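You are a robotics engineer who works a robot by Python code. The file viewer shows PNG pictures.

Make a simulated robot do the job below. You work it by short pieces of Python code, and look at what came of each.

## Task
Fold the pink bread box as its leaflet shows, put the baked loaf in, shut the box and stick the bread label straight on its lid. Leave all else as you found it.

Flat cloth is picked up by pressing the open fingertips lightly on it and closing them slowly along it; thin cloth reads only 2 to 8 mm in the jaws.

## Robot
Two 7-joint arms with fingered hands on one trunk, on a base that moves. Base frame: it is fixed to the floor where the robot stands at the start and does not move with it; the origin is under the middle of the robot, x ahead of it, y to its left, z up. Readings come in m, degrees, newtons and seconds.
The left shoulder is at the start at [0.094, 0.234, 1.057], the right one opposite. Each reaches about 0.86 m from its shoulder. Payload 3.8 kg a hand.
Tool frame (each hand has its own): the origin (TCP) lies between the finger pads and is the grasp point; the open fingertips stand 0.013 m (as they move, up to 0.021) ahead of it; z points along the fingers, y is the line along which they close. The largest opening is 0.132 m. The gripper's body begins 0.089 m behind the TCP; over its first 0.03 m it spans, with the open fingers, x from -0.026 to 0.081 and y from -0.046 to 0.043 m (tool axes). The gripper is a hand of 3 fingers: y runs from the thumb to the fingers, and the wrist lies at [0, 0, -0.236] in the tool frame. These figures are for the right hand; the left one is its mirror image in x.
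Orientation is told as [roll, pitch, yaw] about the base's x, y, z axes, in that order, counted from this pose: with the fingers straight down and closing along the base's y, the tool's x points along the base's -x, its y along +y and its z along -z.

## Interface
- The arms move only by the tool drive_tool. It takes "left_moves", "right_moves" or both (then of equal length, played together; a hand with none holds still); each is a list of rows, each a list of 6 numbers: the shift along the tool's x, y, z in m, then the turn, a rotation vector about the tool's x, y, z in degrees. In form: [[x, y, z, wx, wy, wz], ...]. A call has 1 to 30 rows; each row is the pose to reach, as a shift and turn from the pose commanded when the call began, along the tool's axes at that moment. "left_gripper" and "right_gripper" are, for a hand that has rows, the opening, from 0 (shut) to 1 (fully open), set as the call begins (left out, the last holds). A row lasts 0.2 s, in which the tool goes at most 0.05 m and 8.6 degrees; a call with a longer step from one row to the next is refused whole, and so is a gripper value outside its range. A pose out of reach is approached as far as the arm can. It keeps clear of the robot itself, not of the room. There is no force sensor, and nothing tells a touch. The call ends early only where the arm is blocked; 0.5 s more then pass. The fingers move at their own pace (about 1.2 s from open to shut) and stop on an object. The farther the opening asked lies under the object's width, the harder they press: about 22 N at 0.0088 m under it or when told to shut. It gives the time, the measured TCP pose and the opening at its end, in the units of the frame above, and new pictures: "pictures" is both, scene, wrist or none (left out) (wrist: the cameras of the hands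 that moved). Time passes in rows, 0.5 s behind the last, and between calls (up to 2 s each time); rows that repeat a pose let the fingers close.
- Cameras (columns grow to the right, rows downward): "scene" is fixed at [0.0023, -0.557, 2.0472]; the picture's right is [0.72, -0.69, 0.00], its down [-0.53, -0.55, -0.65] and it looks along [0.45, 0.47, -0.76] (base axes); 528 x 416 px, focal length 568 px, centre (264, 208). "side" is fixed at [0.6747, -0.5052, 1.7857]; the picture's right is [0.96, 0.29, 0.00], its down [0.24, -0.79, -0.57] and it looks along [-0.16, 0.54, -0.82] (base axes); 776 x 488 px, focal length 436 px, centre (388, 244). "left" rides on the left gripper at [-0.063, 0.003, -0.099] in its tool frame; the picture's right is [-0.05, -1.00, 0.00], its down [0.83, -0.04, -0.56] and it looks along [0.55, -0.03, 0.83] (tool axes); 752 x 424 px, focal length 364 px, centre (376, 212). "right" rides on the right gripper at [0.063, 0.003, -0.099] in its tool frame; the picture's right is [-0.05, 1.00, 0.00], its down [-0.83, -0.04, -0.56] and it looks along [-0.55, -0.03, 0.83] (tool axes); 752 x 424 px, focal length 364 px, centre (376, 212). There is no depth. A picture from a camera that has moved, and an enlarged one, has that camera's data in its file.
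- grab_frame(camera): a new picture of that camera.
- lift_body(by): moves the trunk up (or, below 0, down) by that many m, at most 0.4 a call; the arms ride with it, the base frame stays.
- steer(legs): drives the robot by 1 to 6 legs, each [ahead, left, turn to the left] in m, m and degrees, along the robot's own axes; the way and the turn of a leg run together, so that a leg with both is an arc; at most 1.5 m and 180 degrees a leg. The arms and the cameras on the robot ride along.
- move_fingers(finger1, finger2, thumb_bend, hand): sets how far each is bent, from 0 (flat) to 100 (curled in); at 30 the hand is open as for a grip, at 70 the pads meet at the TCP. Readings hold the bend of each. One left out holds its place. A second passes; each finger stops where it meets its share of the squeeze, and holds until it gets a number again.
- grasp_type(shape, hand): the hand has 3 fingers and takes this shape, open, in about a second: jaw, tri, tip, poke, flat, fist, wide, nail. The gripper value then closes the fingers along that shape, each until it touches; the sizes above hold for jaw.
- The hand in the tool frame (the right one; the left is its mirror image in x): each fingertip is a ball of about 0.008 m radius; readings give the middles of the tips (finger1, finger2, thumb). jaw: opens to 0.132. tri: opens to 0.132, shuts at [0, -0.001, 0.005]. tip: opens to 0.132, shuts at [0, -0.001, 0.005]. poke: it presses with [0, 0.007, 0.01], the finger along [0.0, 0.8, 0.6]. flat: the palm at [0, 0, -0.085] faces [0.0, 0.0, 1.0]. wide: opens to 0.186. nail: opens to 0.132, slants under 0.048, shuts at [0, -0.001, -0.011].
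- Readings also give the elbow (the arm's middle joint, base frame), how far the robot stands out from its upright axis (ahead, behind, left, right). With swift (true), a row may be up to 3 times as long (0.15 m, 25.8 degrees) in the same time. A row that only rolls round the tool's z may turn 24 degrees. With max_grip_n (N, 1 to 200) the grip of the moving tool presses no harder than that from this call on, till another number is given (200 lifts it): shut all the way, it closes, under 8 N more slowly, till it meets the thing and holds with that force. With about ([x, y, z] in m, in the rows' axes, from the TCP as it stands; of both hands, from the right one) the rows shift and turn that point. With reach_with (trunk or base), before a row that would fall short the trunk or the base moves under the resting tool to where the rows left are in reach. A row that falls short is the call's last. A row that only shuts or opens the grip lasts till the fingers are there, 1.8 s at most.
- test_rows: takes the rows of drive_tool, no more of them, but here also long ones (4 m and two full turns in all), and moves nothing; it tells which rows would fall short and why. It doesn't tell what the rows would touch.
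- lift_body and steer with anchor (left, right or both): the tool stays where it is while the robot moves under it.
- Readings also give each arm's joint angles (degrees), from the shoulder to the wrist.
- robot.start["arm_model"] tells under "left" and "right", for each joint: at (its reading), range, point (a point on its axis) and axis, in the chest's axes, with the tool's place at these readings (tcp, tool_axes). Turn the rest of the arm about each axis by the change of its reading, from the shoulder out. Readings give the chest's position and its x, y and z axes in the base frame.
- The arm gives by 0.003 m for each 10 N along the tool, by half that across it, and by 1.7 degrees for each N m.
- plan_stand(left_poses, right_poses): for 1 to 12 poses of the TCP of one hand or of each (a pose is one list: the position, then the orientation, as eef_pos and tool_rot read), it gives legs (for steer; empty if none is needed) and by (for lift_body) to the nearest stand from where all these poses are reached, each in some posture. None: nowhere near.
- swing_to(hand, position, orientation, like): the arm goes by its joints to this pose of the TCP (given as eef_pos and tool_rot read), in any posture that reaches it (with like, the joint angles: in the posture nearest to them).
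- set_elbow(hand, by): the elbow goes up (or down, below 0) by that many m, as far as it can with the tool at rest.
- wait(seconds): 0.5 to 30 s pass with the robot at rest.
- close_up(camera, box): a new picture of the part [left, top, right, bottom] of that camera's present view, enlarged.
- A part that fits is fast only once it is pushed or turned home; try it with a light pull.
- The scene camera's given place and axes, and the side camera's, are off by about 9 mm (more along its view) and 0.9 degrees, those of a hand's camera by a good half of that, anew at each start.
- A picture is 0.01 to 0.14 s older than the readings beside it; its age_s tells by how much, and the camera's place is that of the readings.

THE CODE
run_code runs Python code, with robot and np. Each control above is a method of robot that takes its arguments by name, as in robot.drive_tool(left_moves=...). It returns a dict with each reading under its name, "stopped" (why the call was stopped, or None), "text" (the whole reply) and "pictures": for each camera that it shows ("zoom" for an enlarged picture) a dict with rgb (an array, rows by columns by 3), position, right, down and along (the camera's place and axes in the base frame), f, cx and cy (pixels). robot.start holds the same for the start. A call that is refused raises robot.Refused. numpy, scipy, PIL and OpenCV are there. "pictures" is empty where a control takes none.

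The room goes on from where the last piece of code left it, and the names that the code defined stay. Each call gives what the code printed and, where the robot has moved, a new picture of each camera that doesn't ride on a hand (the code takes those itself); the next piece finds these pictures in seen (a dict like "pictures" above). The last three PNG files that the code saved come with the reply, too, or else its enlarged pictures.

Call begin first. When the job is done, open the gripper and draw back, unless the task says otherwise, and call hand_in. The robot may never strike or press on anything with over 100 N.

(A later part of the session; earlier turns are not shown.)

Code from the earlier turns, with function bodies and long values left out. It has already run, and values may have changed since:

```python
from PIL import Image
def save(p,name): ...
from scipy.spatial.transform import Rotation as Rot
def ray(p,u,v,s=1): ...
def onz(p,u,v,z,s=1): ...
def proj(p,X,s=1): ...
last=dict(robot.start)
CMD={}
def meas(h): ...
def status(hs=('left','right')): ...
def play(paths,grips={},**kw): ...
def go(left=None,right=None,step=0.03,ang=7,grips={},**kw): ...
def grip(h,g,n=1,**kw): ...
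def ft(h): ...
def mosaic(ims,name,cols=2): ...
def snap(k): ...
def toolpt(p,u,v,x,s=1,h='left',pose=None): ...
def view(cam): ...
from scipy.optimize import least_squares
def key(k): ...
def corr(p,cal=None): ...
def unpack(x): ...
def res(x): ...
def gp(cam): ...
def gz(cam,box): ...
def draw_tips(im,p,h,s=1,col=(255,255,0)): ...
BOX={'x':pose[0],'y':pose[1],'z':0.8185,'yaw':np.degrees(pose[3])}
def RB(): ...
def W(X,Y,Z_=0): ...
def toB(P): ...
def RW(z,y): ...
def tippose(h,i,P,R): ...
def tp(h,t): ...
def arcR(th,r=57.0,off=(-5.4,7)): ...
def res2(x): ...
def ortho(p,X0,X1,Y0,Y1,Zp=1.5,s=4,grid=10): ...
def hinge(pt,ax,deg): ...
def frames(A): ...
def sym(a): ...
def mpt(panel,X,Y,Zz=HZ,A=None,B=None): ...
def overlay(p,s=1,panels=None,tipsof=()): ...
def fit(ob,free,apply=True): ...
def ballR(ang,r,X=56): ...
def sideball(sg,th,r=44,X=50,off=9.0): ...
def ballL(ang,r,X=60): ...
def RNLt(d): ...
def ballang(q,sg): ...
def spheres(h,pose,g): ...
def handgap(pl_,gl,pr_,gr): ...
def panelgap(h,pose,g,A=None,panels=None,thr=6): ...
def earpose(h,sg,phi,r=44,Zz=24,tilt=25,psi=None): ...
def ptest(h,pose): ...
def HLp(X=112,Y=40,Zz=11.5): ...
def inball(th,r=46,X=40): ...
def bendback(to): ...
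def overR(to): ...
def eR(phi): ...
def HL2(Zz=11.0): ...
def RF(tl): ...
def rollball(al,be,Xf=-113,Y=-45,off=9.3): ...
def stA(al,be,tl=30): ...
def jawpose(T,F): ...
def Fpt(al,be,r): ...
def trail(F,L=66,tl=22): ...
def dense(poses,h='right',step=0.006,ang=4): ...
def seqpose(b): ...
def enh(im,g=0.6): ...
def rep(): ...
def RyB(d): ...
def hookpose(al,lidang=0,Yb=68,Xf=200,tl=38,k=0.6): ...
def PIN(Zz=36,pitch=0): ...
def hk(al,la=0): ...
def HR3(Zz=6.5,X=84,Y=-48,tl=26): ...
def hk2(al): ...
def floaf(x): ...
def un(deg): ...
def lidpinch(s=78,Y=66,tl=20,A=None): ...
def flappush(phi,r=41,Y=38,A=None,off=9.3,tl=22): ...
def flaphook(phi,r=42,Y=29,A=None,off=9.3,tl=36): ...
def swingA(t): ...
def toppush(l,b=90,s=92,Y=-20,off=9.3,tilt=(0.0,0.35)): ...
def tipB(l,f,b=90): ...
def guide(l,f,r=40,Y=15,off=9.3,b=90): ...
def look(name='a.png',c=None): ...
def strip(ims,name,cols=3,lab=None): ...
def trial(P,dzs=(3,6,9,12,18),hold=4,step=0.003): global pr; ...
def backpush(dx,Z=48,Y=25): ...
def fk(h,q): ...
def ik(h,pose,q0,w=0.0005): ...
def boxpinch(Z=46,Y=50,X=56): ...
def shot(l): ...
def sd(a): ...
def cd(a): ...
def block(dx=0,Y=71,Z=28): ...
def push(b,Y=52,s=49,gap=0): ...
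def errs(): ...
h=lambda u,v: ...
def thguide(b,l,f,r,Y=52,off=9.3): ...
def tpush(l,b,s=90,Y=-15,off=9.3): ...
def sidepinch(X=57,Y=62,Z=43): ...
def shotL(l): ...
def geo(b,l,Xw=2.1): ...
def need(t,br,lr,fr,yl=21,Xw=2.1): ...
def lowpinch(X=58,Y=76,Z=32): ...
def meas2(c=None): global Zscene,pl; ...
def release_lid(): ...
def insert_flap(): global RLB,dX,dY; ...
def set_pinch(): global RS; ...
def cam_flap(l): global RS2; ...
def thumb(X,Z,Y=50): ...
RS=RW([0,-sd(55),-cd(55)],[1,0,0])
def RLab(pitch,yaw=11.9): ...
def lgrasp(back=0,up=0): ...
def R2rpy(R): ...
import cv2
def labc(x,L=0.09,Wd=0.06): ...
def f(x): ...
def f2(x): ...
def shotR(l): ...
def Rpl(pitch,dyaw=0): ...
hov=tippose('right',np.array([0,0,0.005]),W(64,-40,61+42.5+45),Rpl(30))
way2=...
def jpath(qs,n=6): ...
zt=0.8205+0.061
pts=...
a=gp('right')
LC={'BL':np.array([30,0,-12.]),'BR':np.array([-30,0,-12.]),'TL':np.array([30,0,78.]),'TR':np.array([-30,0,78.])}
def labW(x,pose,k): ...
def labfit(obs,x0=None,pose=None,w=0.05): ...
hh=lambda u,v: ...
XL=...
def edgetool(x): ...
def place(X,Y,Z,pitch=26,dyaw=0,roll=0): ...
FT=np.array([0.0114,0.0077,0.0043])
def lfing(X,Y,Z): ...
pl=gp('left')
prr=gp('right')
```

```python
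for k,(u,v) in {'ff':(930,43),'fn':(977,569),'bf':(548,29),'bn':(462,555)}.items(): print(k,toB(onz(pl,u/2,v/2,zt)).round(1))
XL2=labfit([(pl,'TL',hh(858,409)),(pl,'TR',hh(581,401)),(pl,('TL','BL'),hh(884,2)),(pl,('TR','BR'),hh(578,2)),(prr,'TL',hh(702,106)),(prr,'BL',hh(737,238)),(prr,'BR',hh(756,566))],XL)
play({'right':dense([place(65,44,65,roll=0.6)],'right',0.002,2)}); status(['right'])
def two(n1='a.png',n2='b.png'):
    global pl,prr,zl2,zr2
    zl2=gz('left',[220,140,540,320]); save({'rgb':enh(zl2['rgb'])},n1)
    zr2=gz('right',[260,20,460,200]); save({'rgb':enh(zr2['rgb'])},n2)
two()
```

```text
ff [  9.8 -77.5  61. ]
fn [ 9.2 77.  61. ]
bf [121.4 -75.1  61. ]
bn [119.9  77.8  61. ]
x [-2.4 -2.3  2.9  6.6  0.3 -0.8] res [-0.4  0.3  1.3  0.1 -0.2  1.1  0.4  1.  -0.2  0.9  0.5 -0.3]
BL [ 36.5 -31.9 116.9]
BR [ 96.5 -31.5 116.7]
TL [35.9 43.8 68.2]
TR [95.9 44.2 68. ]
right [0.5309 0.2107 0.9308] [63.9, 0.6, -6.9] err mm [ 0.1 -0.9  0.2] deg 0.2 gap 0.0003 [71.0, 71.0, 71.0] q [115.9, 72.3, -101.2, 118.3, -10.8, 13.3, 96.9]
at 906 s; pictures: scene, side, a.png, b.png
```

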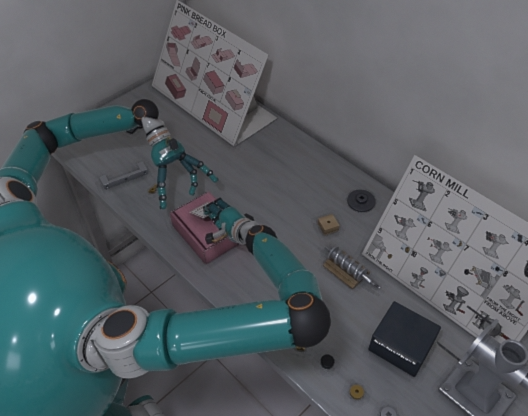

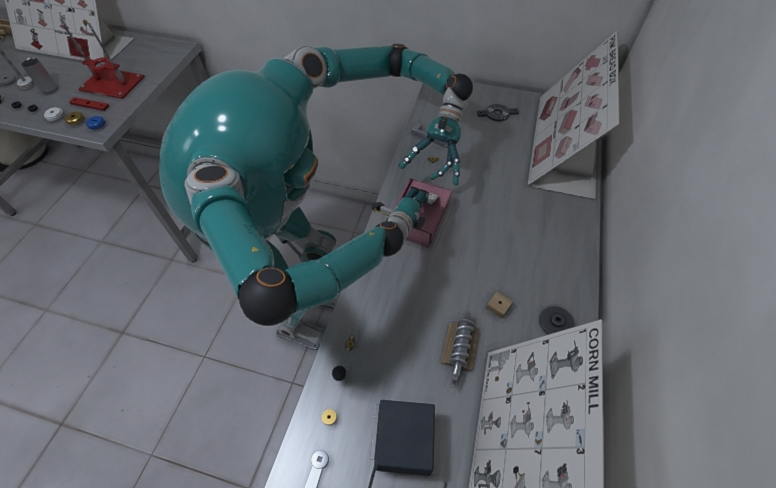

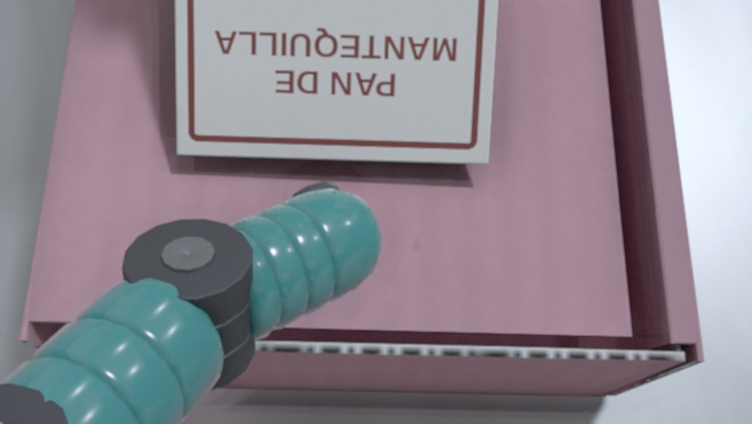

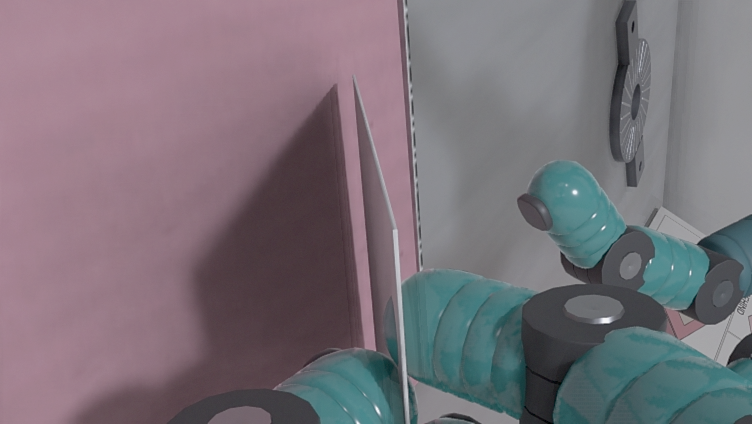

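```python
play({'right':dense([place(64.7,45.5,61.5,roll=0.4)],'right',0.001,2)}); status(['right'])
print(toB(meas('right')[0]+meas('right')[1]@edgetool(XL)))
two()
```

```text
right [0.5311 0.2115 0.9274] [63.9, 0.7, -6.7] err mm [ 0.5 -1.7  0.3] deg 0.4 gap 0.0003 [71.0, 71.0, 71.0] q [115.4, 72.0, -101.1, 118.4, -10.9, 12.9, 96.6]
[65.2049 43.8132 61.632 ]
at 908 s; pictures: scene, side, a.png, b.png
```

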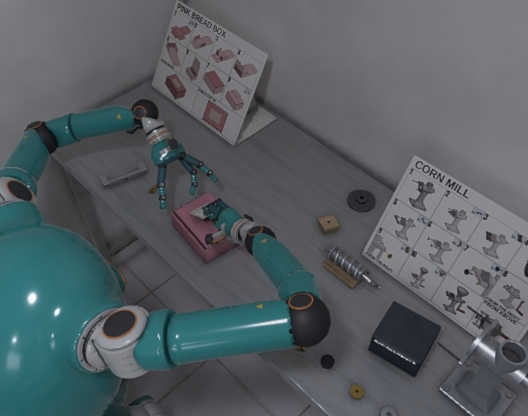

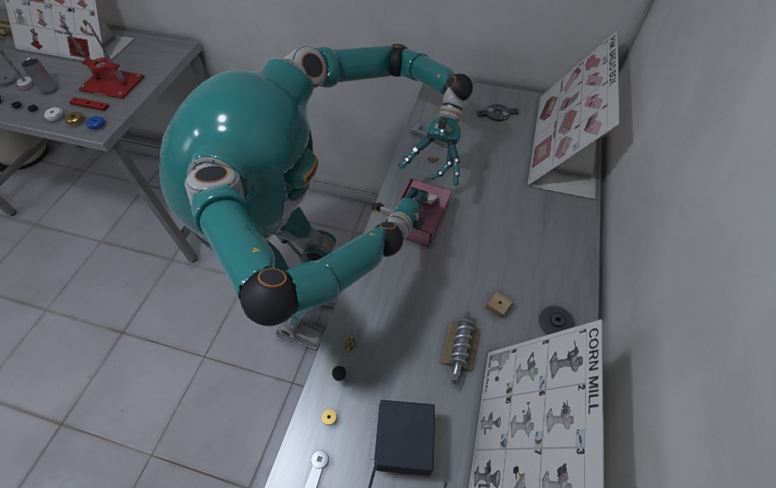

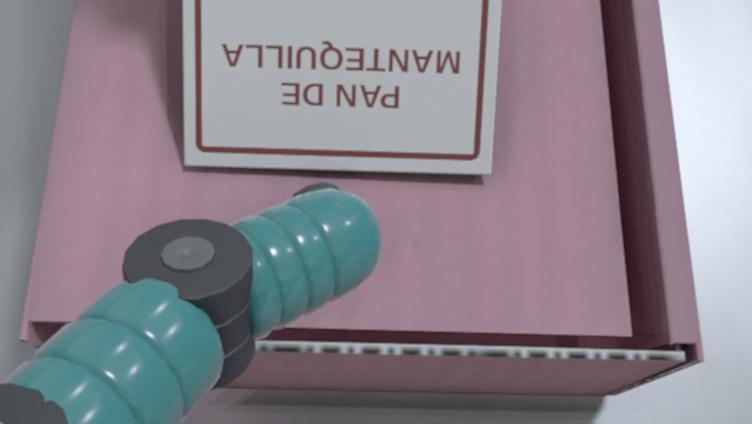

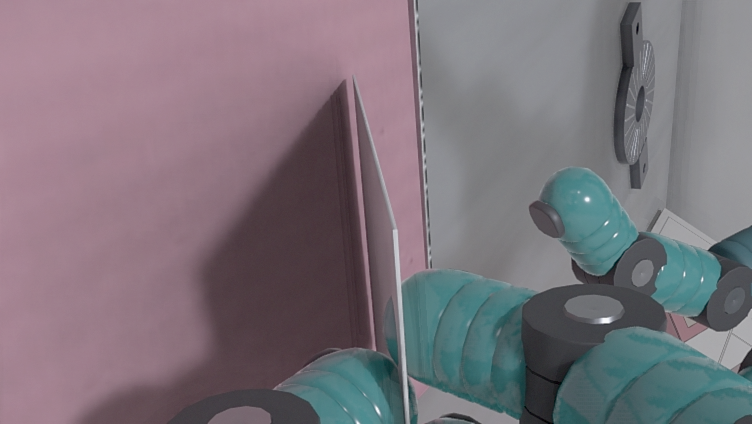

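```python
for k,(u,v),zz in [('TL',(491,175),62),('TR',(184,166),62),('fn',(631,336),60.5),('bn',(26,322),61)]: print(k,toB(onz(zl2,u,v,0.8205+zz/1000)).round(1))
play({'right':dense([place(64.5,46.8,60.2,roll=0.3)],'right',0.0007,2)}); status(['right'])
E=toB(meas('right')[0]+meas('right')[1]@edgetool(XL)); print(E)
two()
```

```text
TL [34.6 45.9 62. ]
TR [94.7 46.5 62. ]
fn [ 9.  76.3 60.5]
bn [120.2  77.7  61. ]
right [0.5303 0.2141 0.9249] [63.9, 0.6, -6.7] err mm [-0.2 -0.4 -0.9] deg 0.4 gap 0.0003 [71.0, 71.0, 71.0] q [115.2, 71.7, -101.1, 118.3, -10.9, 12.6, 96.5]
[64.1971 46.3066 59.134 ]
at 909 s; pictures: scene, side, a.png, b.png
```

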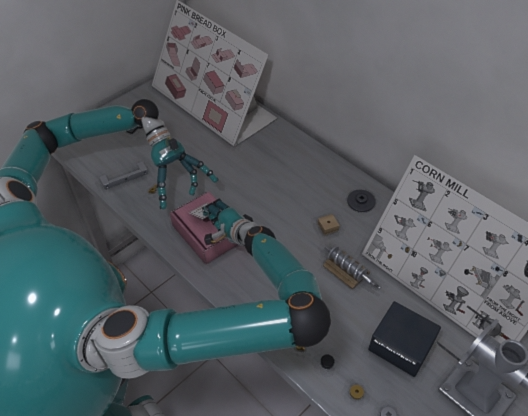

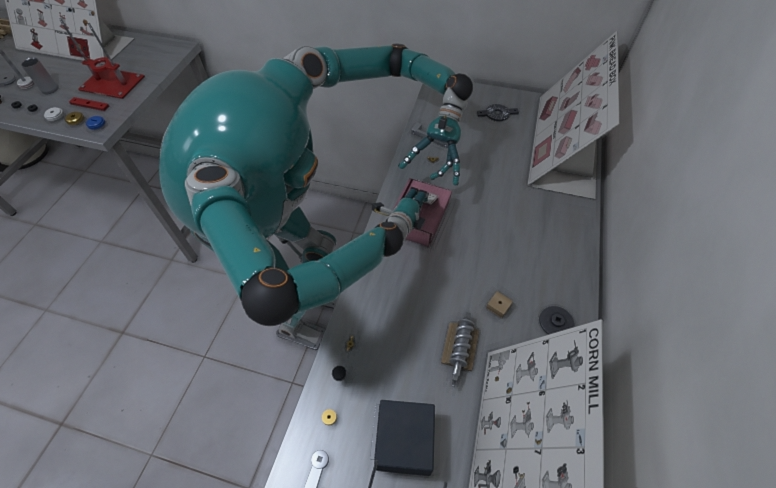

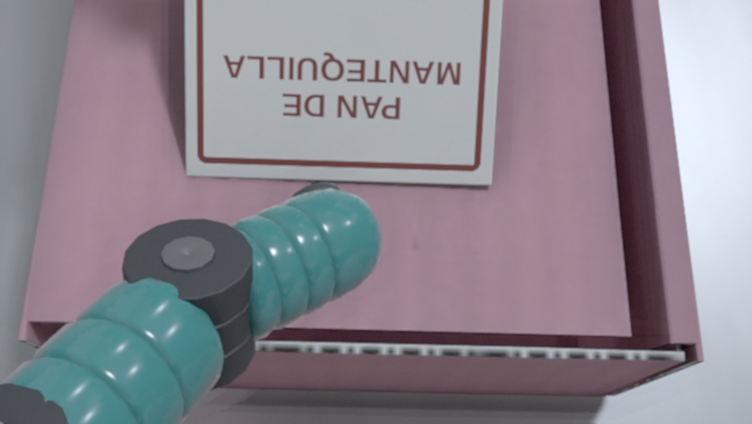

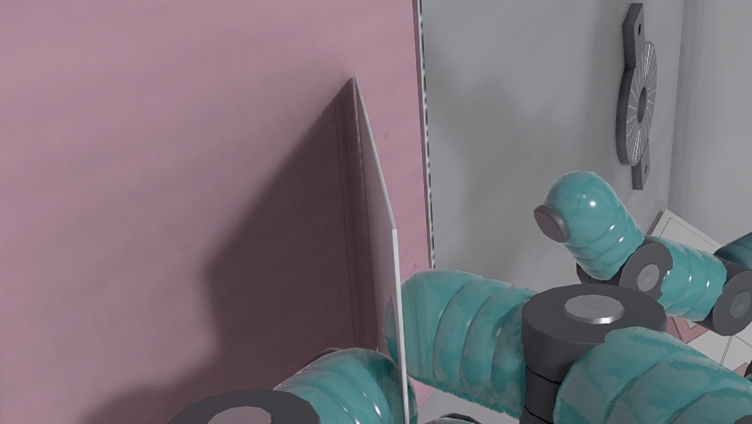

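```python
for k,(u,v),zz in [('TL',(491,185),61),('TR',(187,176),61)]: print(k,toB(onz(zl2,u,v,0.8205+zz/1000)).round(1))
play({'right':dense([place(64.5,46.5,62,roll=0.3),place(64.7,43.6,62,roll=0.3),place(64.7,43.6,59.8,roll=0.3)],'right',0.0007,2)}); status(['right'])
E=toB(meas('right')[0]+meas('right')[1]@edgetool(XL)); print(E)
two()
```

```text
TL [34.4 47.6 61. ]
TR [94.  48.2 61. ]
right [0.5298 0.2105 0.9255] [63.9, 0.7, -6.7] err mm [-0.6 -0.8  0.1] deg 0.5 gap 0.0003 [71.0, 71.0, 71.0] q [115.0, 72.2, -101.0, 118.3, -10.8, 13.1, 96.2]
[64.0254 42.6736 59.732 ]
at 912 s; pictures: scene, side, a.png, b.png
```

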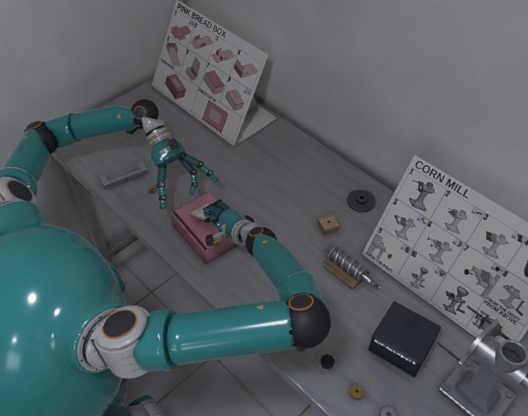

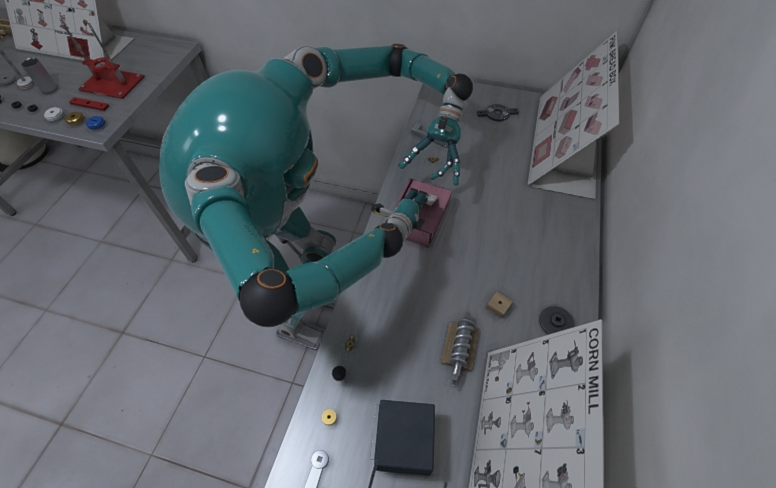

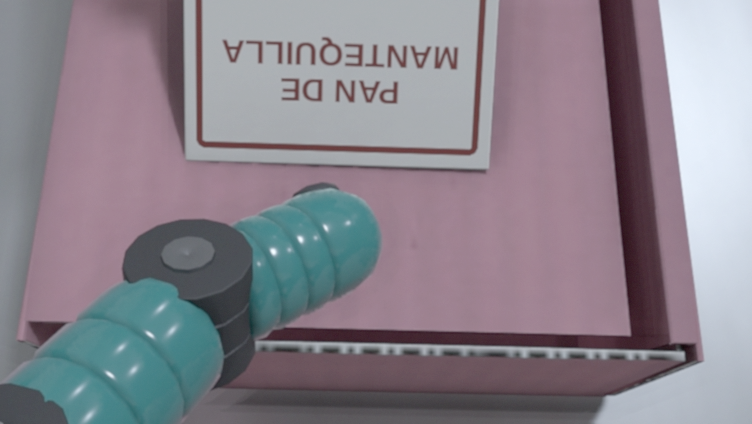

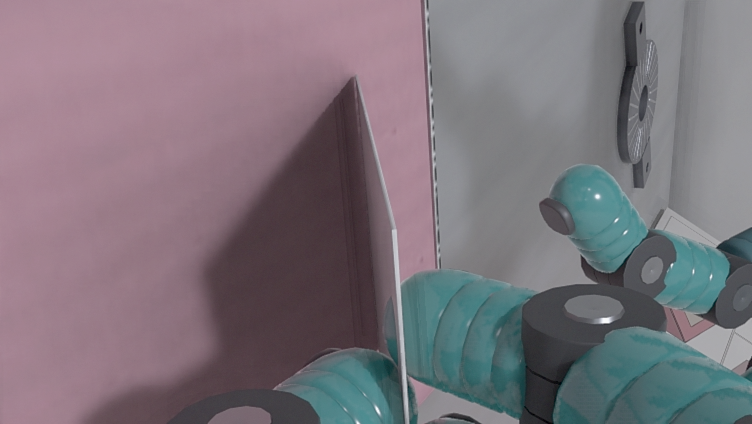

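```python
for k,(u,v),zz in [('TL',(488,169),61),('TR',(186,160),61)]: print(k,toB(onz(zl2,u,v,0.8205+zz/1000)).round(1))
def ltip(): p,R_=meas('left'); return toB(p+R_@np.array(last['left_fingertips'][1])).round(1)
play({'left':dense([lfing(65,48,90),lfing(65.5,41,79)],'left',0.004,2)})
ims=[];lab=[]
def both(l):
    ims.append(gz('left',[220,140,540,320])['rgb']); ims.append(gz('right',[260,0,460,200])['rgb']); lab.extend([l,l])
both(str(ltip()))
for zz in (76.5,75):
    play({'left':dense([lfing(65.5,41,zz)],'left',0.001,2)}); both(str(ltip()))
strip(ims,'a.png',2,lab)
```

```text
TL [35.  44.2 61. ]
TR [94.6 44.8 61. ]
at 916 s; pictures: scene, side, a.png
```

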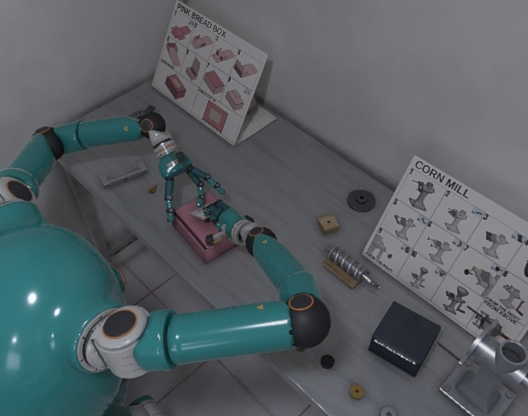

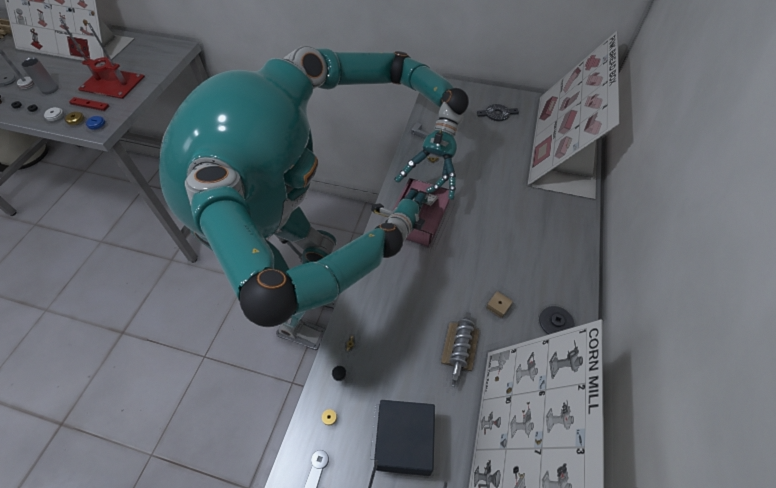

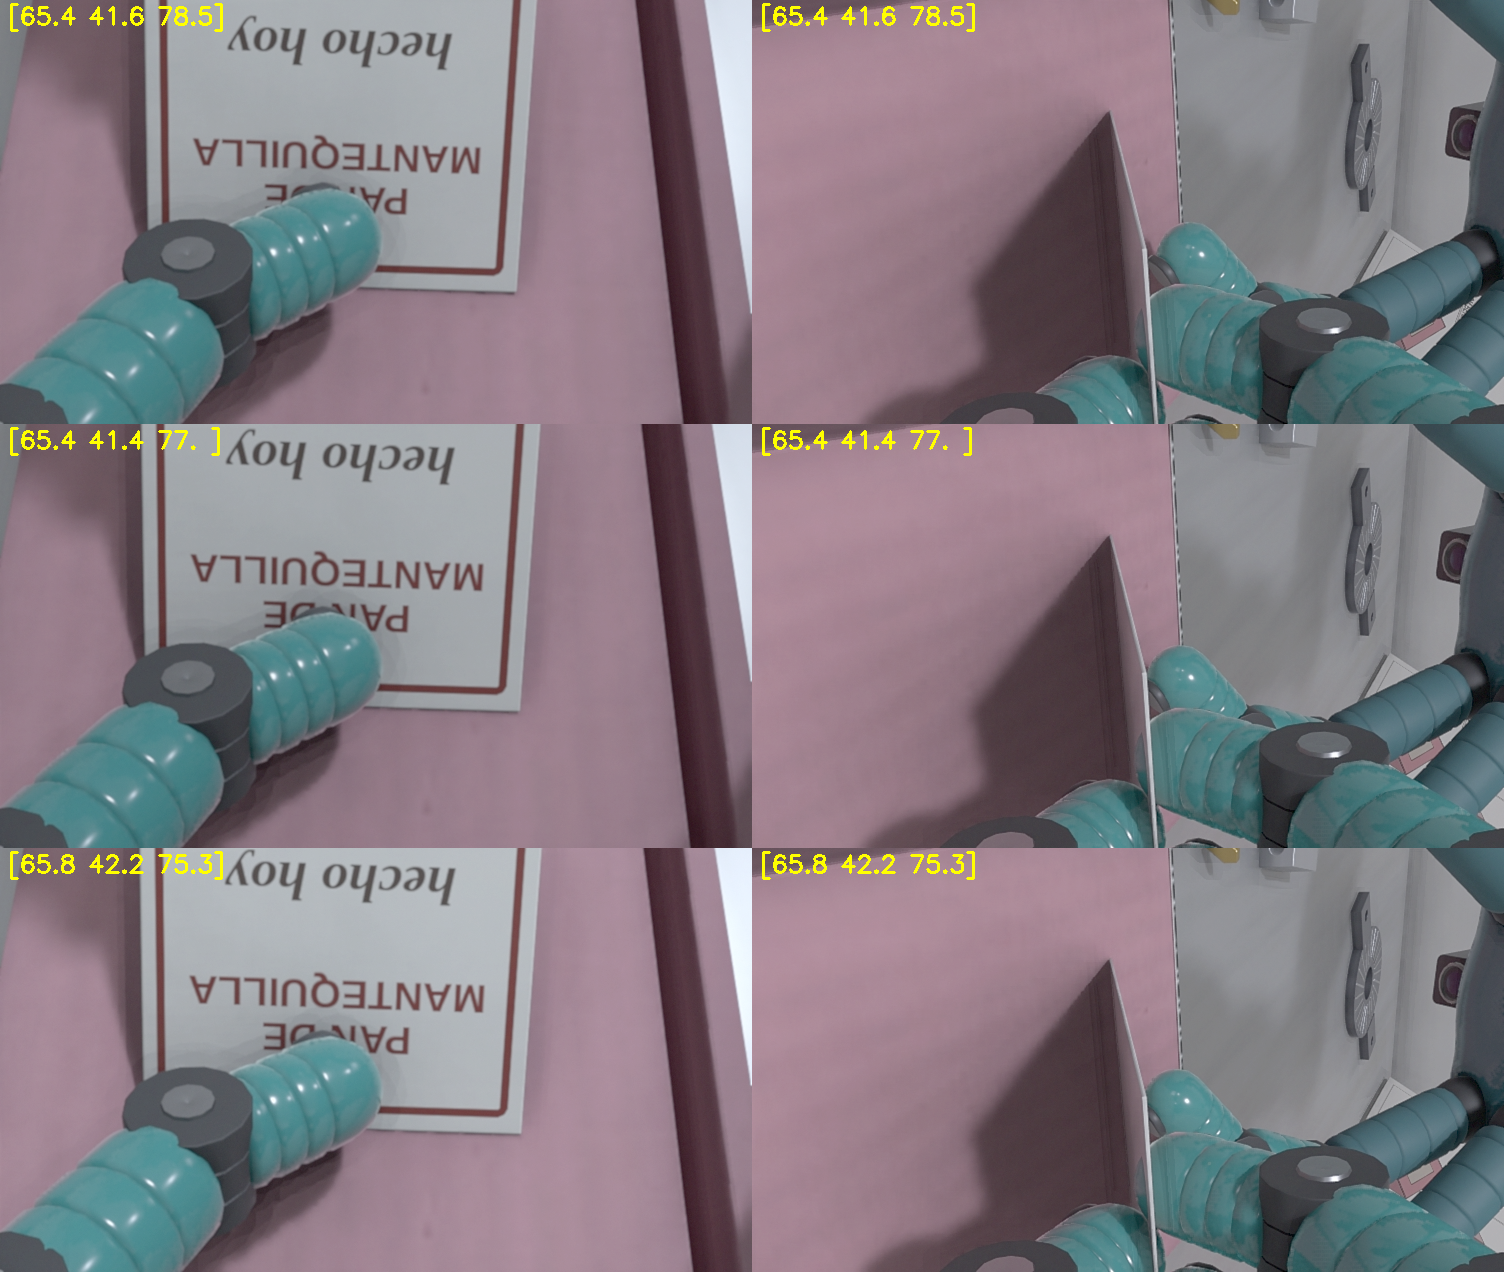

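```python
def gray(p): return cv2.cvtColor(np.asarray(p['rgb']).astype(np.uint8),cv2.COLOR_RGB2GRAY).astype(np.float32)
def shift(ref,cur,box,m=40):
    x0,y0,x1,y1=box; t=ref[y0:y1,x0:x1]; X0,Y0=max(0,x0-m),max(0,y0-m); s=cur[Y0:y1+m,X0:x1+m]
    r=cv2.matchTemplate(s,t,cv2.TM_CCOEFF_NORMED); _,mx,_,(a,b)=cv2.minMaxLoc(r); return (a+X0-x0,b+Y0-y0,round(mx,2))
BX=[290,15,420,88]
zref=gz('right',BX); g0=gray(zref); cu,cv_=[int(x) for x in proj(zref,labW(XL,meas('right'),'TL'))]; print(cu,cv_)
ims=[zref['rgb']];lab=['ref']
for zz in (74,73.2,72.5):
    play({'left':dense([lfing(65.5,41,zz)],'left',0.001,2)}); z=gz('right',BX); print(zz,ltip(),shift(g0,gray(z),(cu-70,cv_-40,cu+30,cv_+90)))
    ims.append(z['rgb']); lab.append(zz)
strip(ims,'a.png',2,lab)
```

```text
361 221
74 [66.2 41.3 74.6] (0, 0, 1.0)
73.2 [63.6 40.9 73.8] (-3, 1, 1.0)
72.5 [65.  41.3 72.7] (-15, 3, 0.99)
at 918 s; pictures: scene, side, a.png
```

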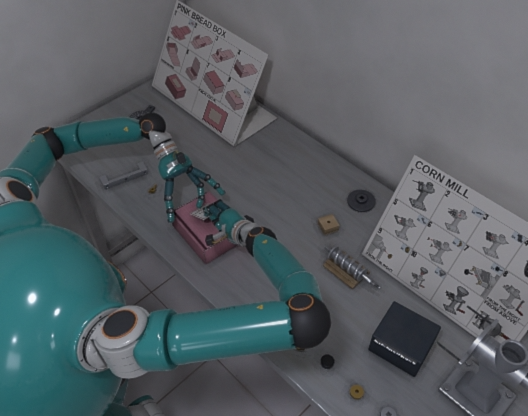

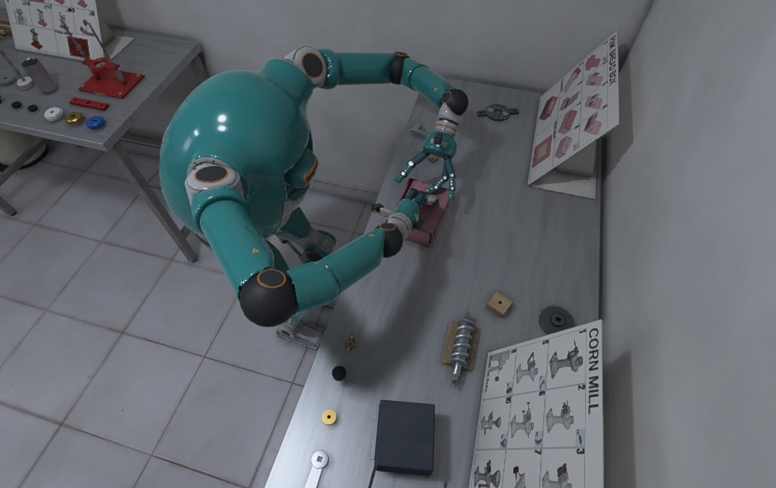

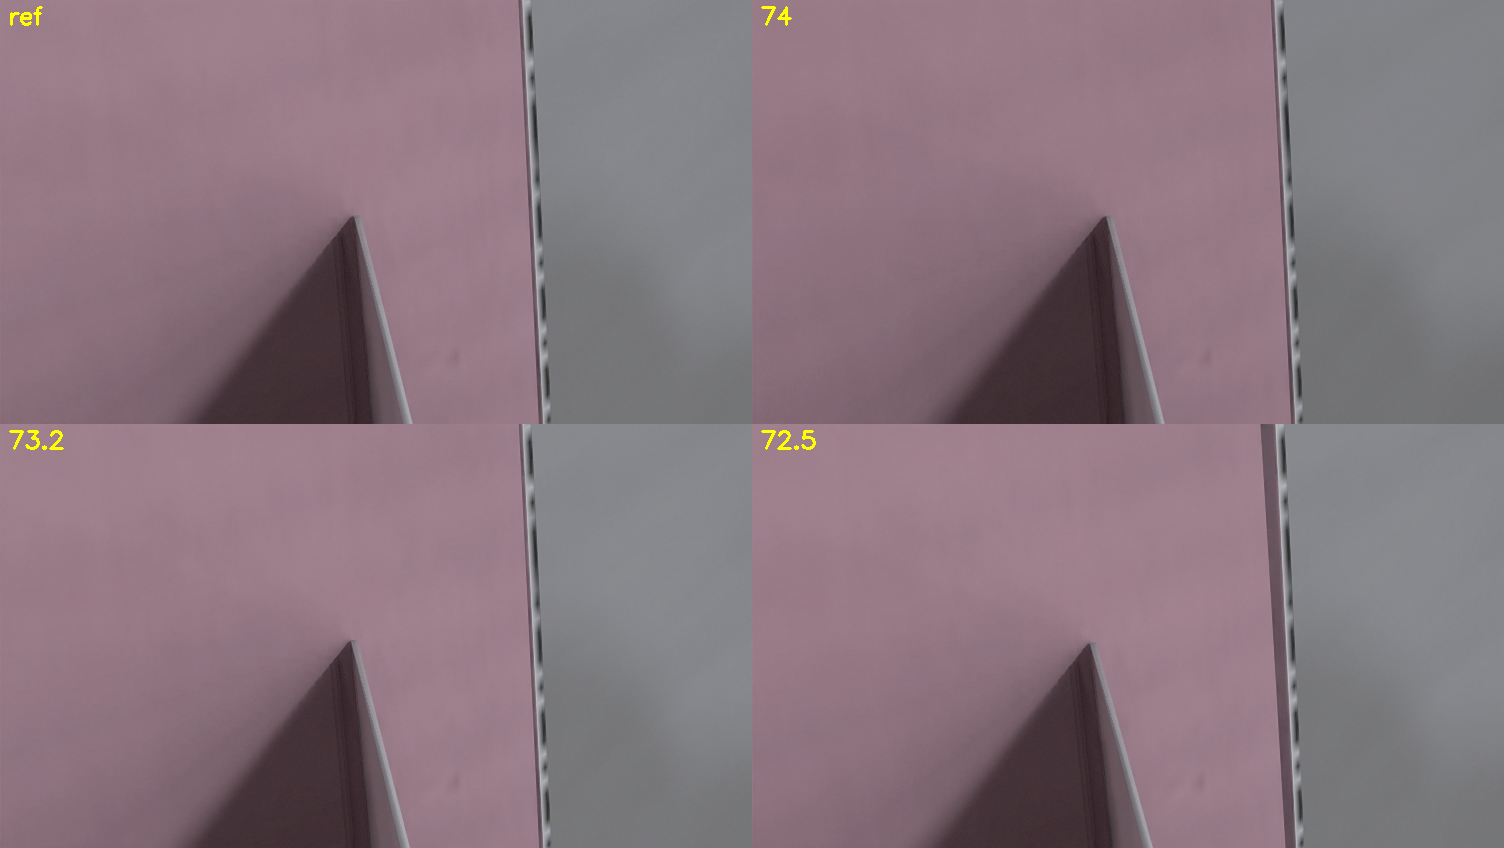

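```python
ims=[];lab=[]
both('held')
grip('right',0.045,3); status(['right']); both('open')
P0,Rr=CMD['right']
back=-(Rpl(31)[:,2])
play({'right':dense([(P0+back*0.005,Rr)],'right',0.001,2)}); both('back5'); print(ltip())
strip(ims,'a.png',2,lab)
```

```text
right [0.5298 0.2105 0.9256] [63.9, 0.7, -6.7] err mm [-0.6 -0.8  0.2] deg 0.5 gap 0.0049 [68.0, 68.0, 69.0] q [115.0, 72.2, -101.0, 118.3, -10.8, 13.1, 96.2]
[65.  41.3 72.5]
at 922 s; pictures: scene, side, a.png
```

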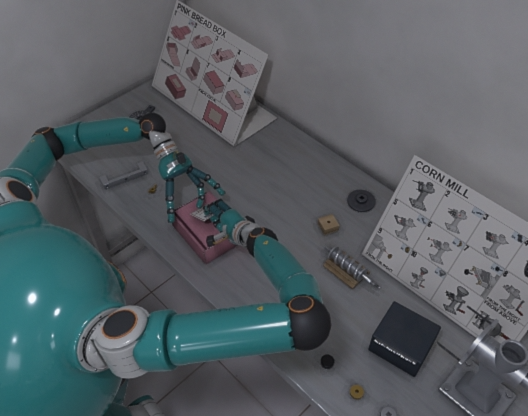

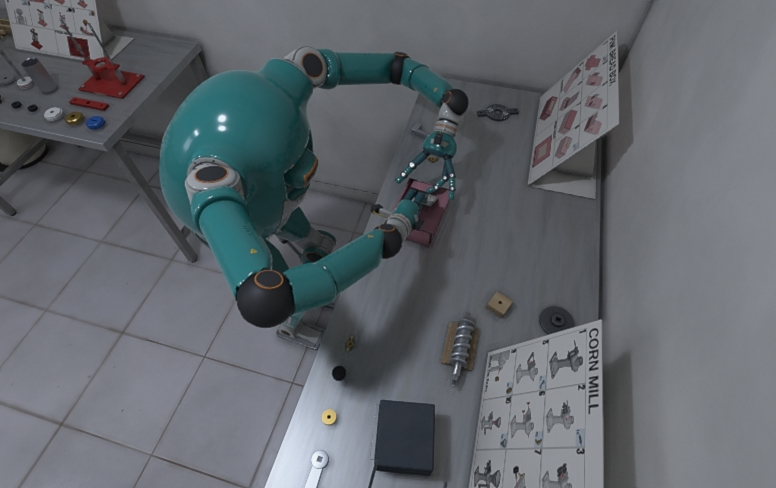

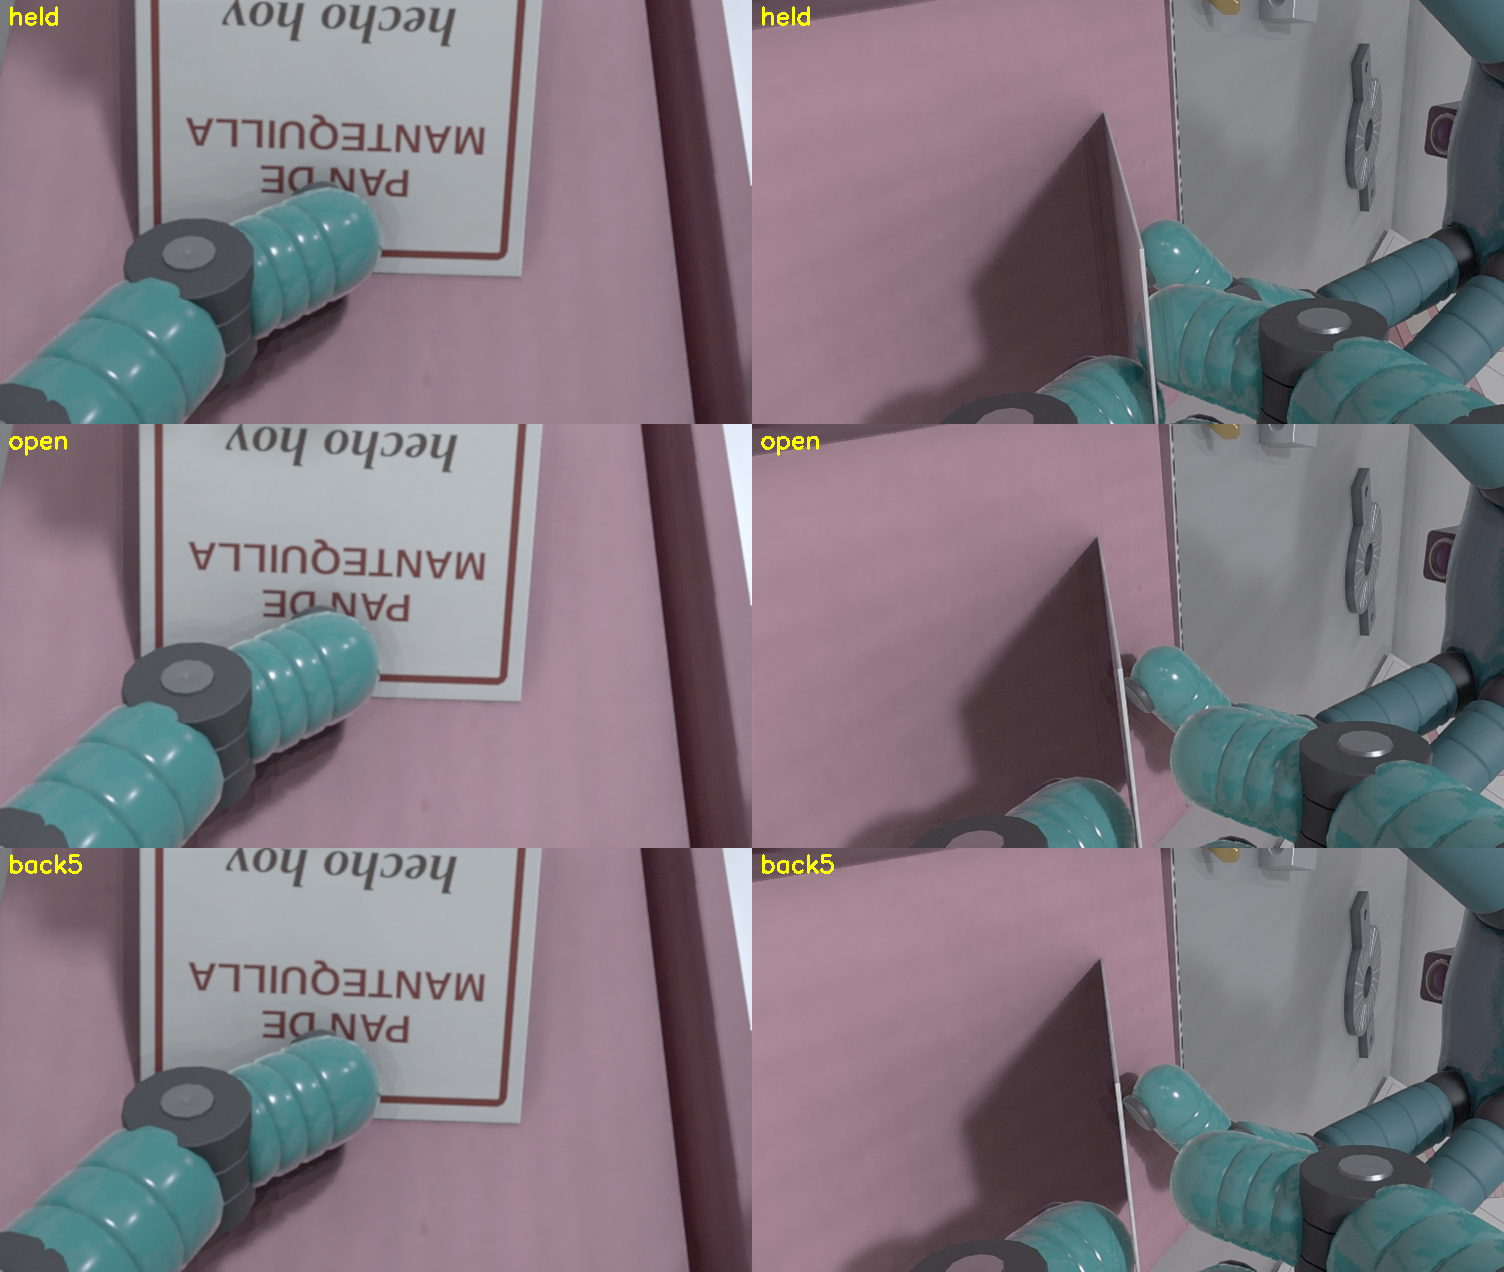

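```python
ims=[];lab=[]
play({'right':dense([(P0+back*0.010-[0,0,0.001],Rr)],'right',0.001,2)}); both('back10')
play({'right':dense([(P0+back*0.014-[0,0,0.004],Rr)],'right',0.001,2)}); both('back14')
play({'right':dense([(P0+back*0.022-[0,0,0.008],Rr)],'right',0.001,2)}); both('back22')
strip(ims,'a.png',2,lab)
pl=gp('left'); Image.fromarray(np.asarray(enh(pl['rgb'])).astype(np.uint8)).resize((1504,848),Image.LANCZOS).save('b.png')
```

```text
at 926 s; pictures: scene, side, a.png, b.png
```

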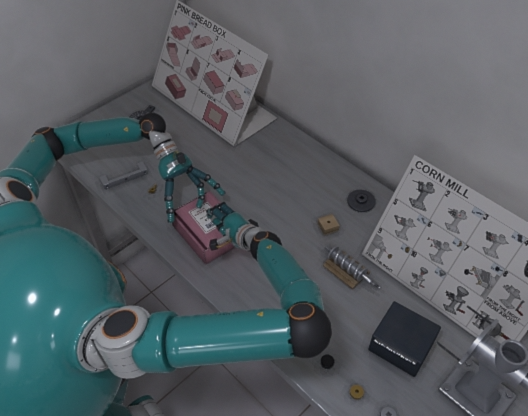

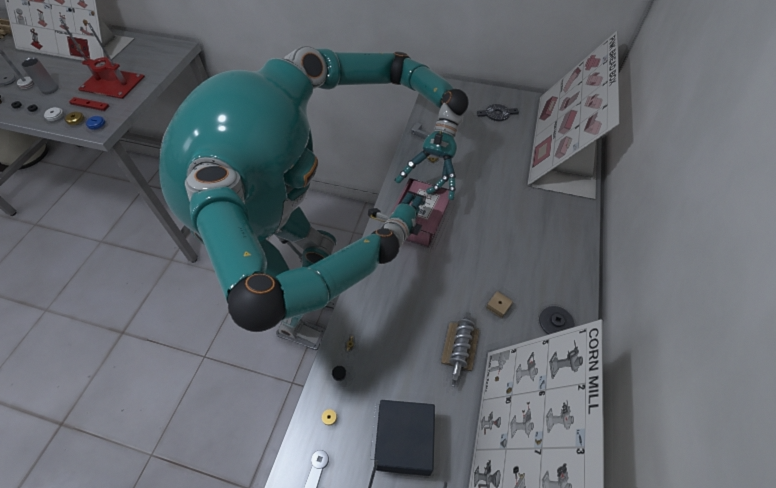

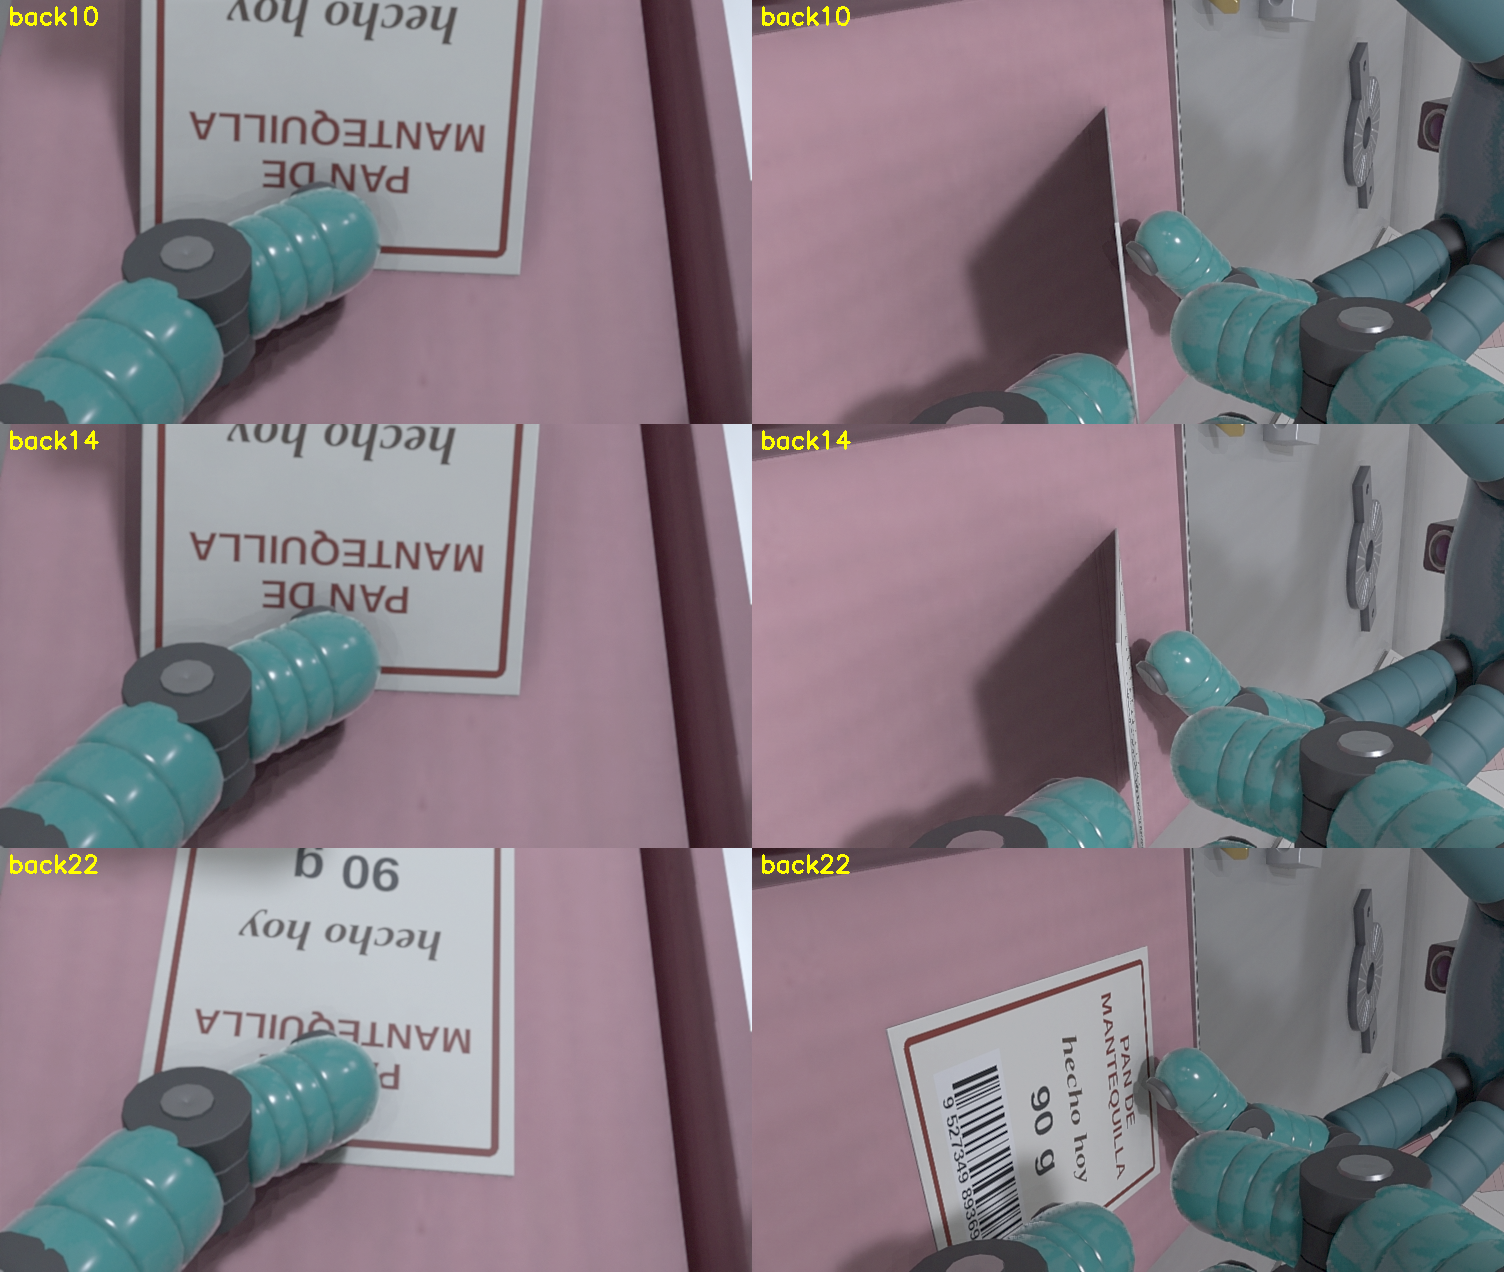

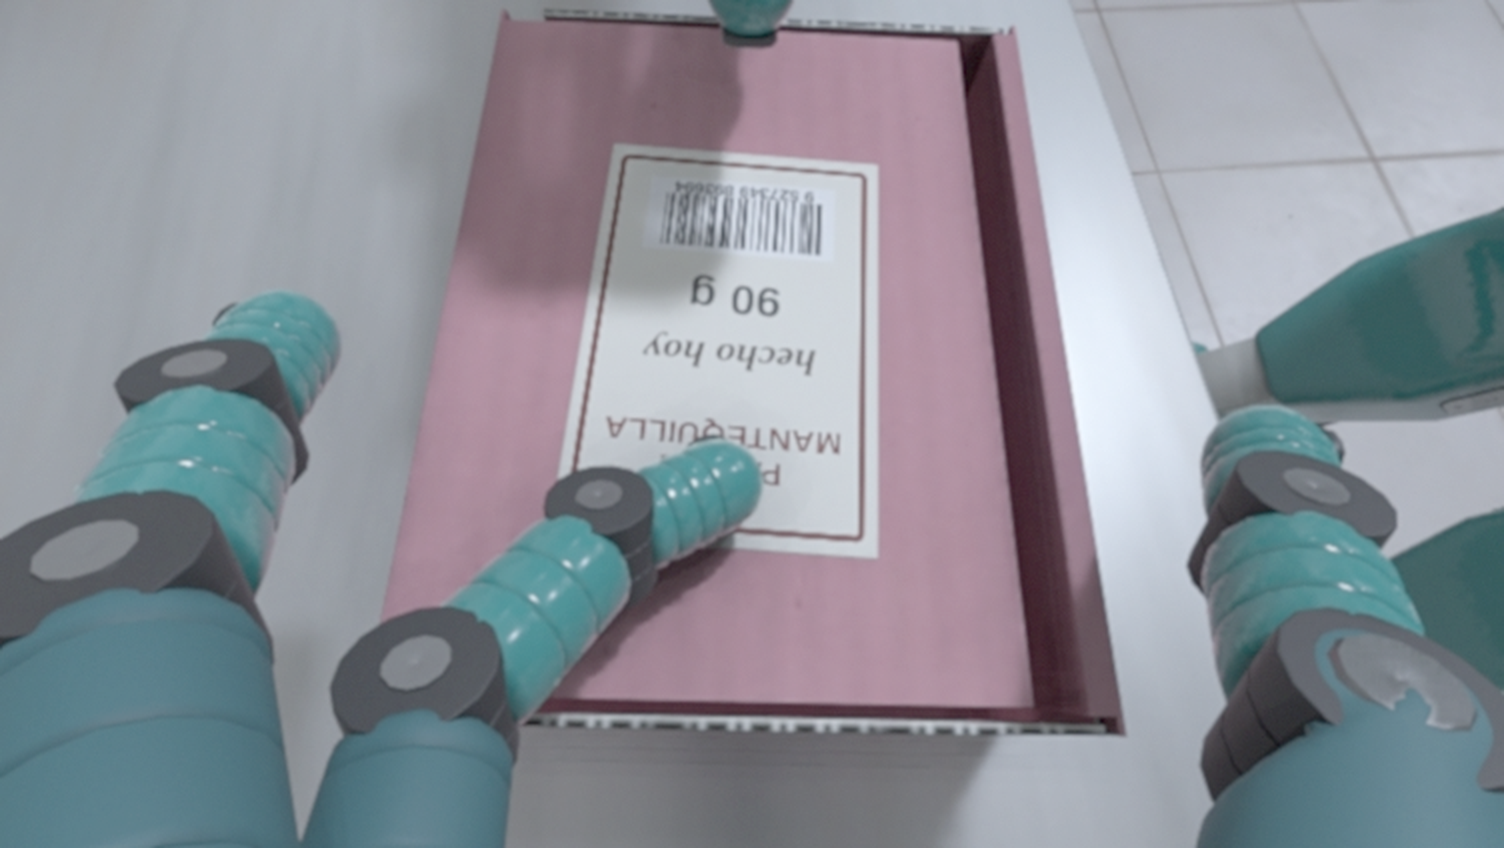

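```python
P1,Rr=CMD['right']
play({'right':dense([(P1+back*0.01+[0,0,0.03],Rr)],'right',0.004,2)})
play({'left':dense([lfing(65.5,41,76)],'left',0.001,2)})
play({'left':dense([lfing(65.5,75,115)],'left',0.005,2)})
def big(p,n): Image.fromarray(np.asarray(enh(p['rgb'])).astype(np.uint8)).resize((1504,848),Image.LANCZOS).save(n)
pl=gp('left'); big(pl,'a.png'); prr=gp('right'); big(prr,'b.png')
```

```text
at 932 s; pictures: scene, side, a.png, b.png
```

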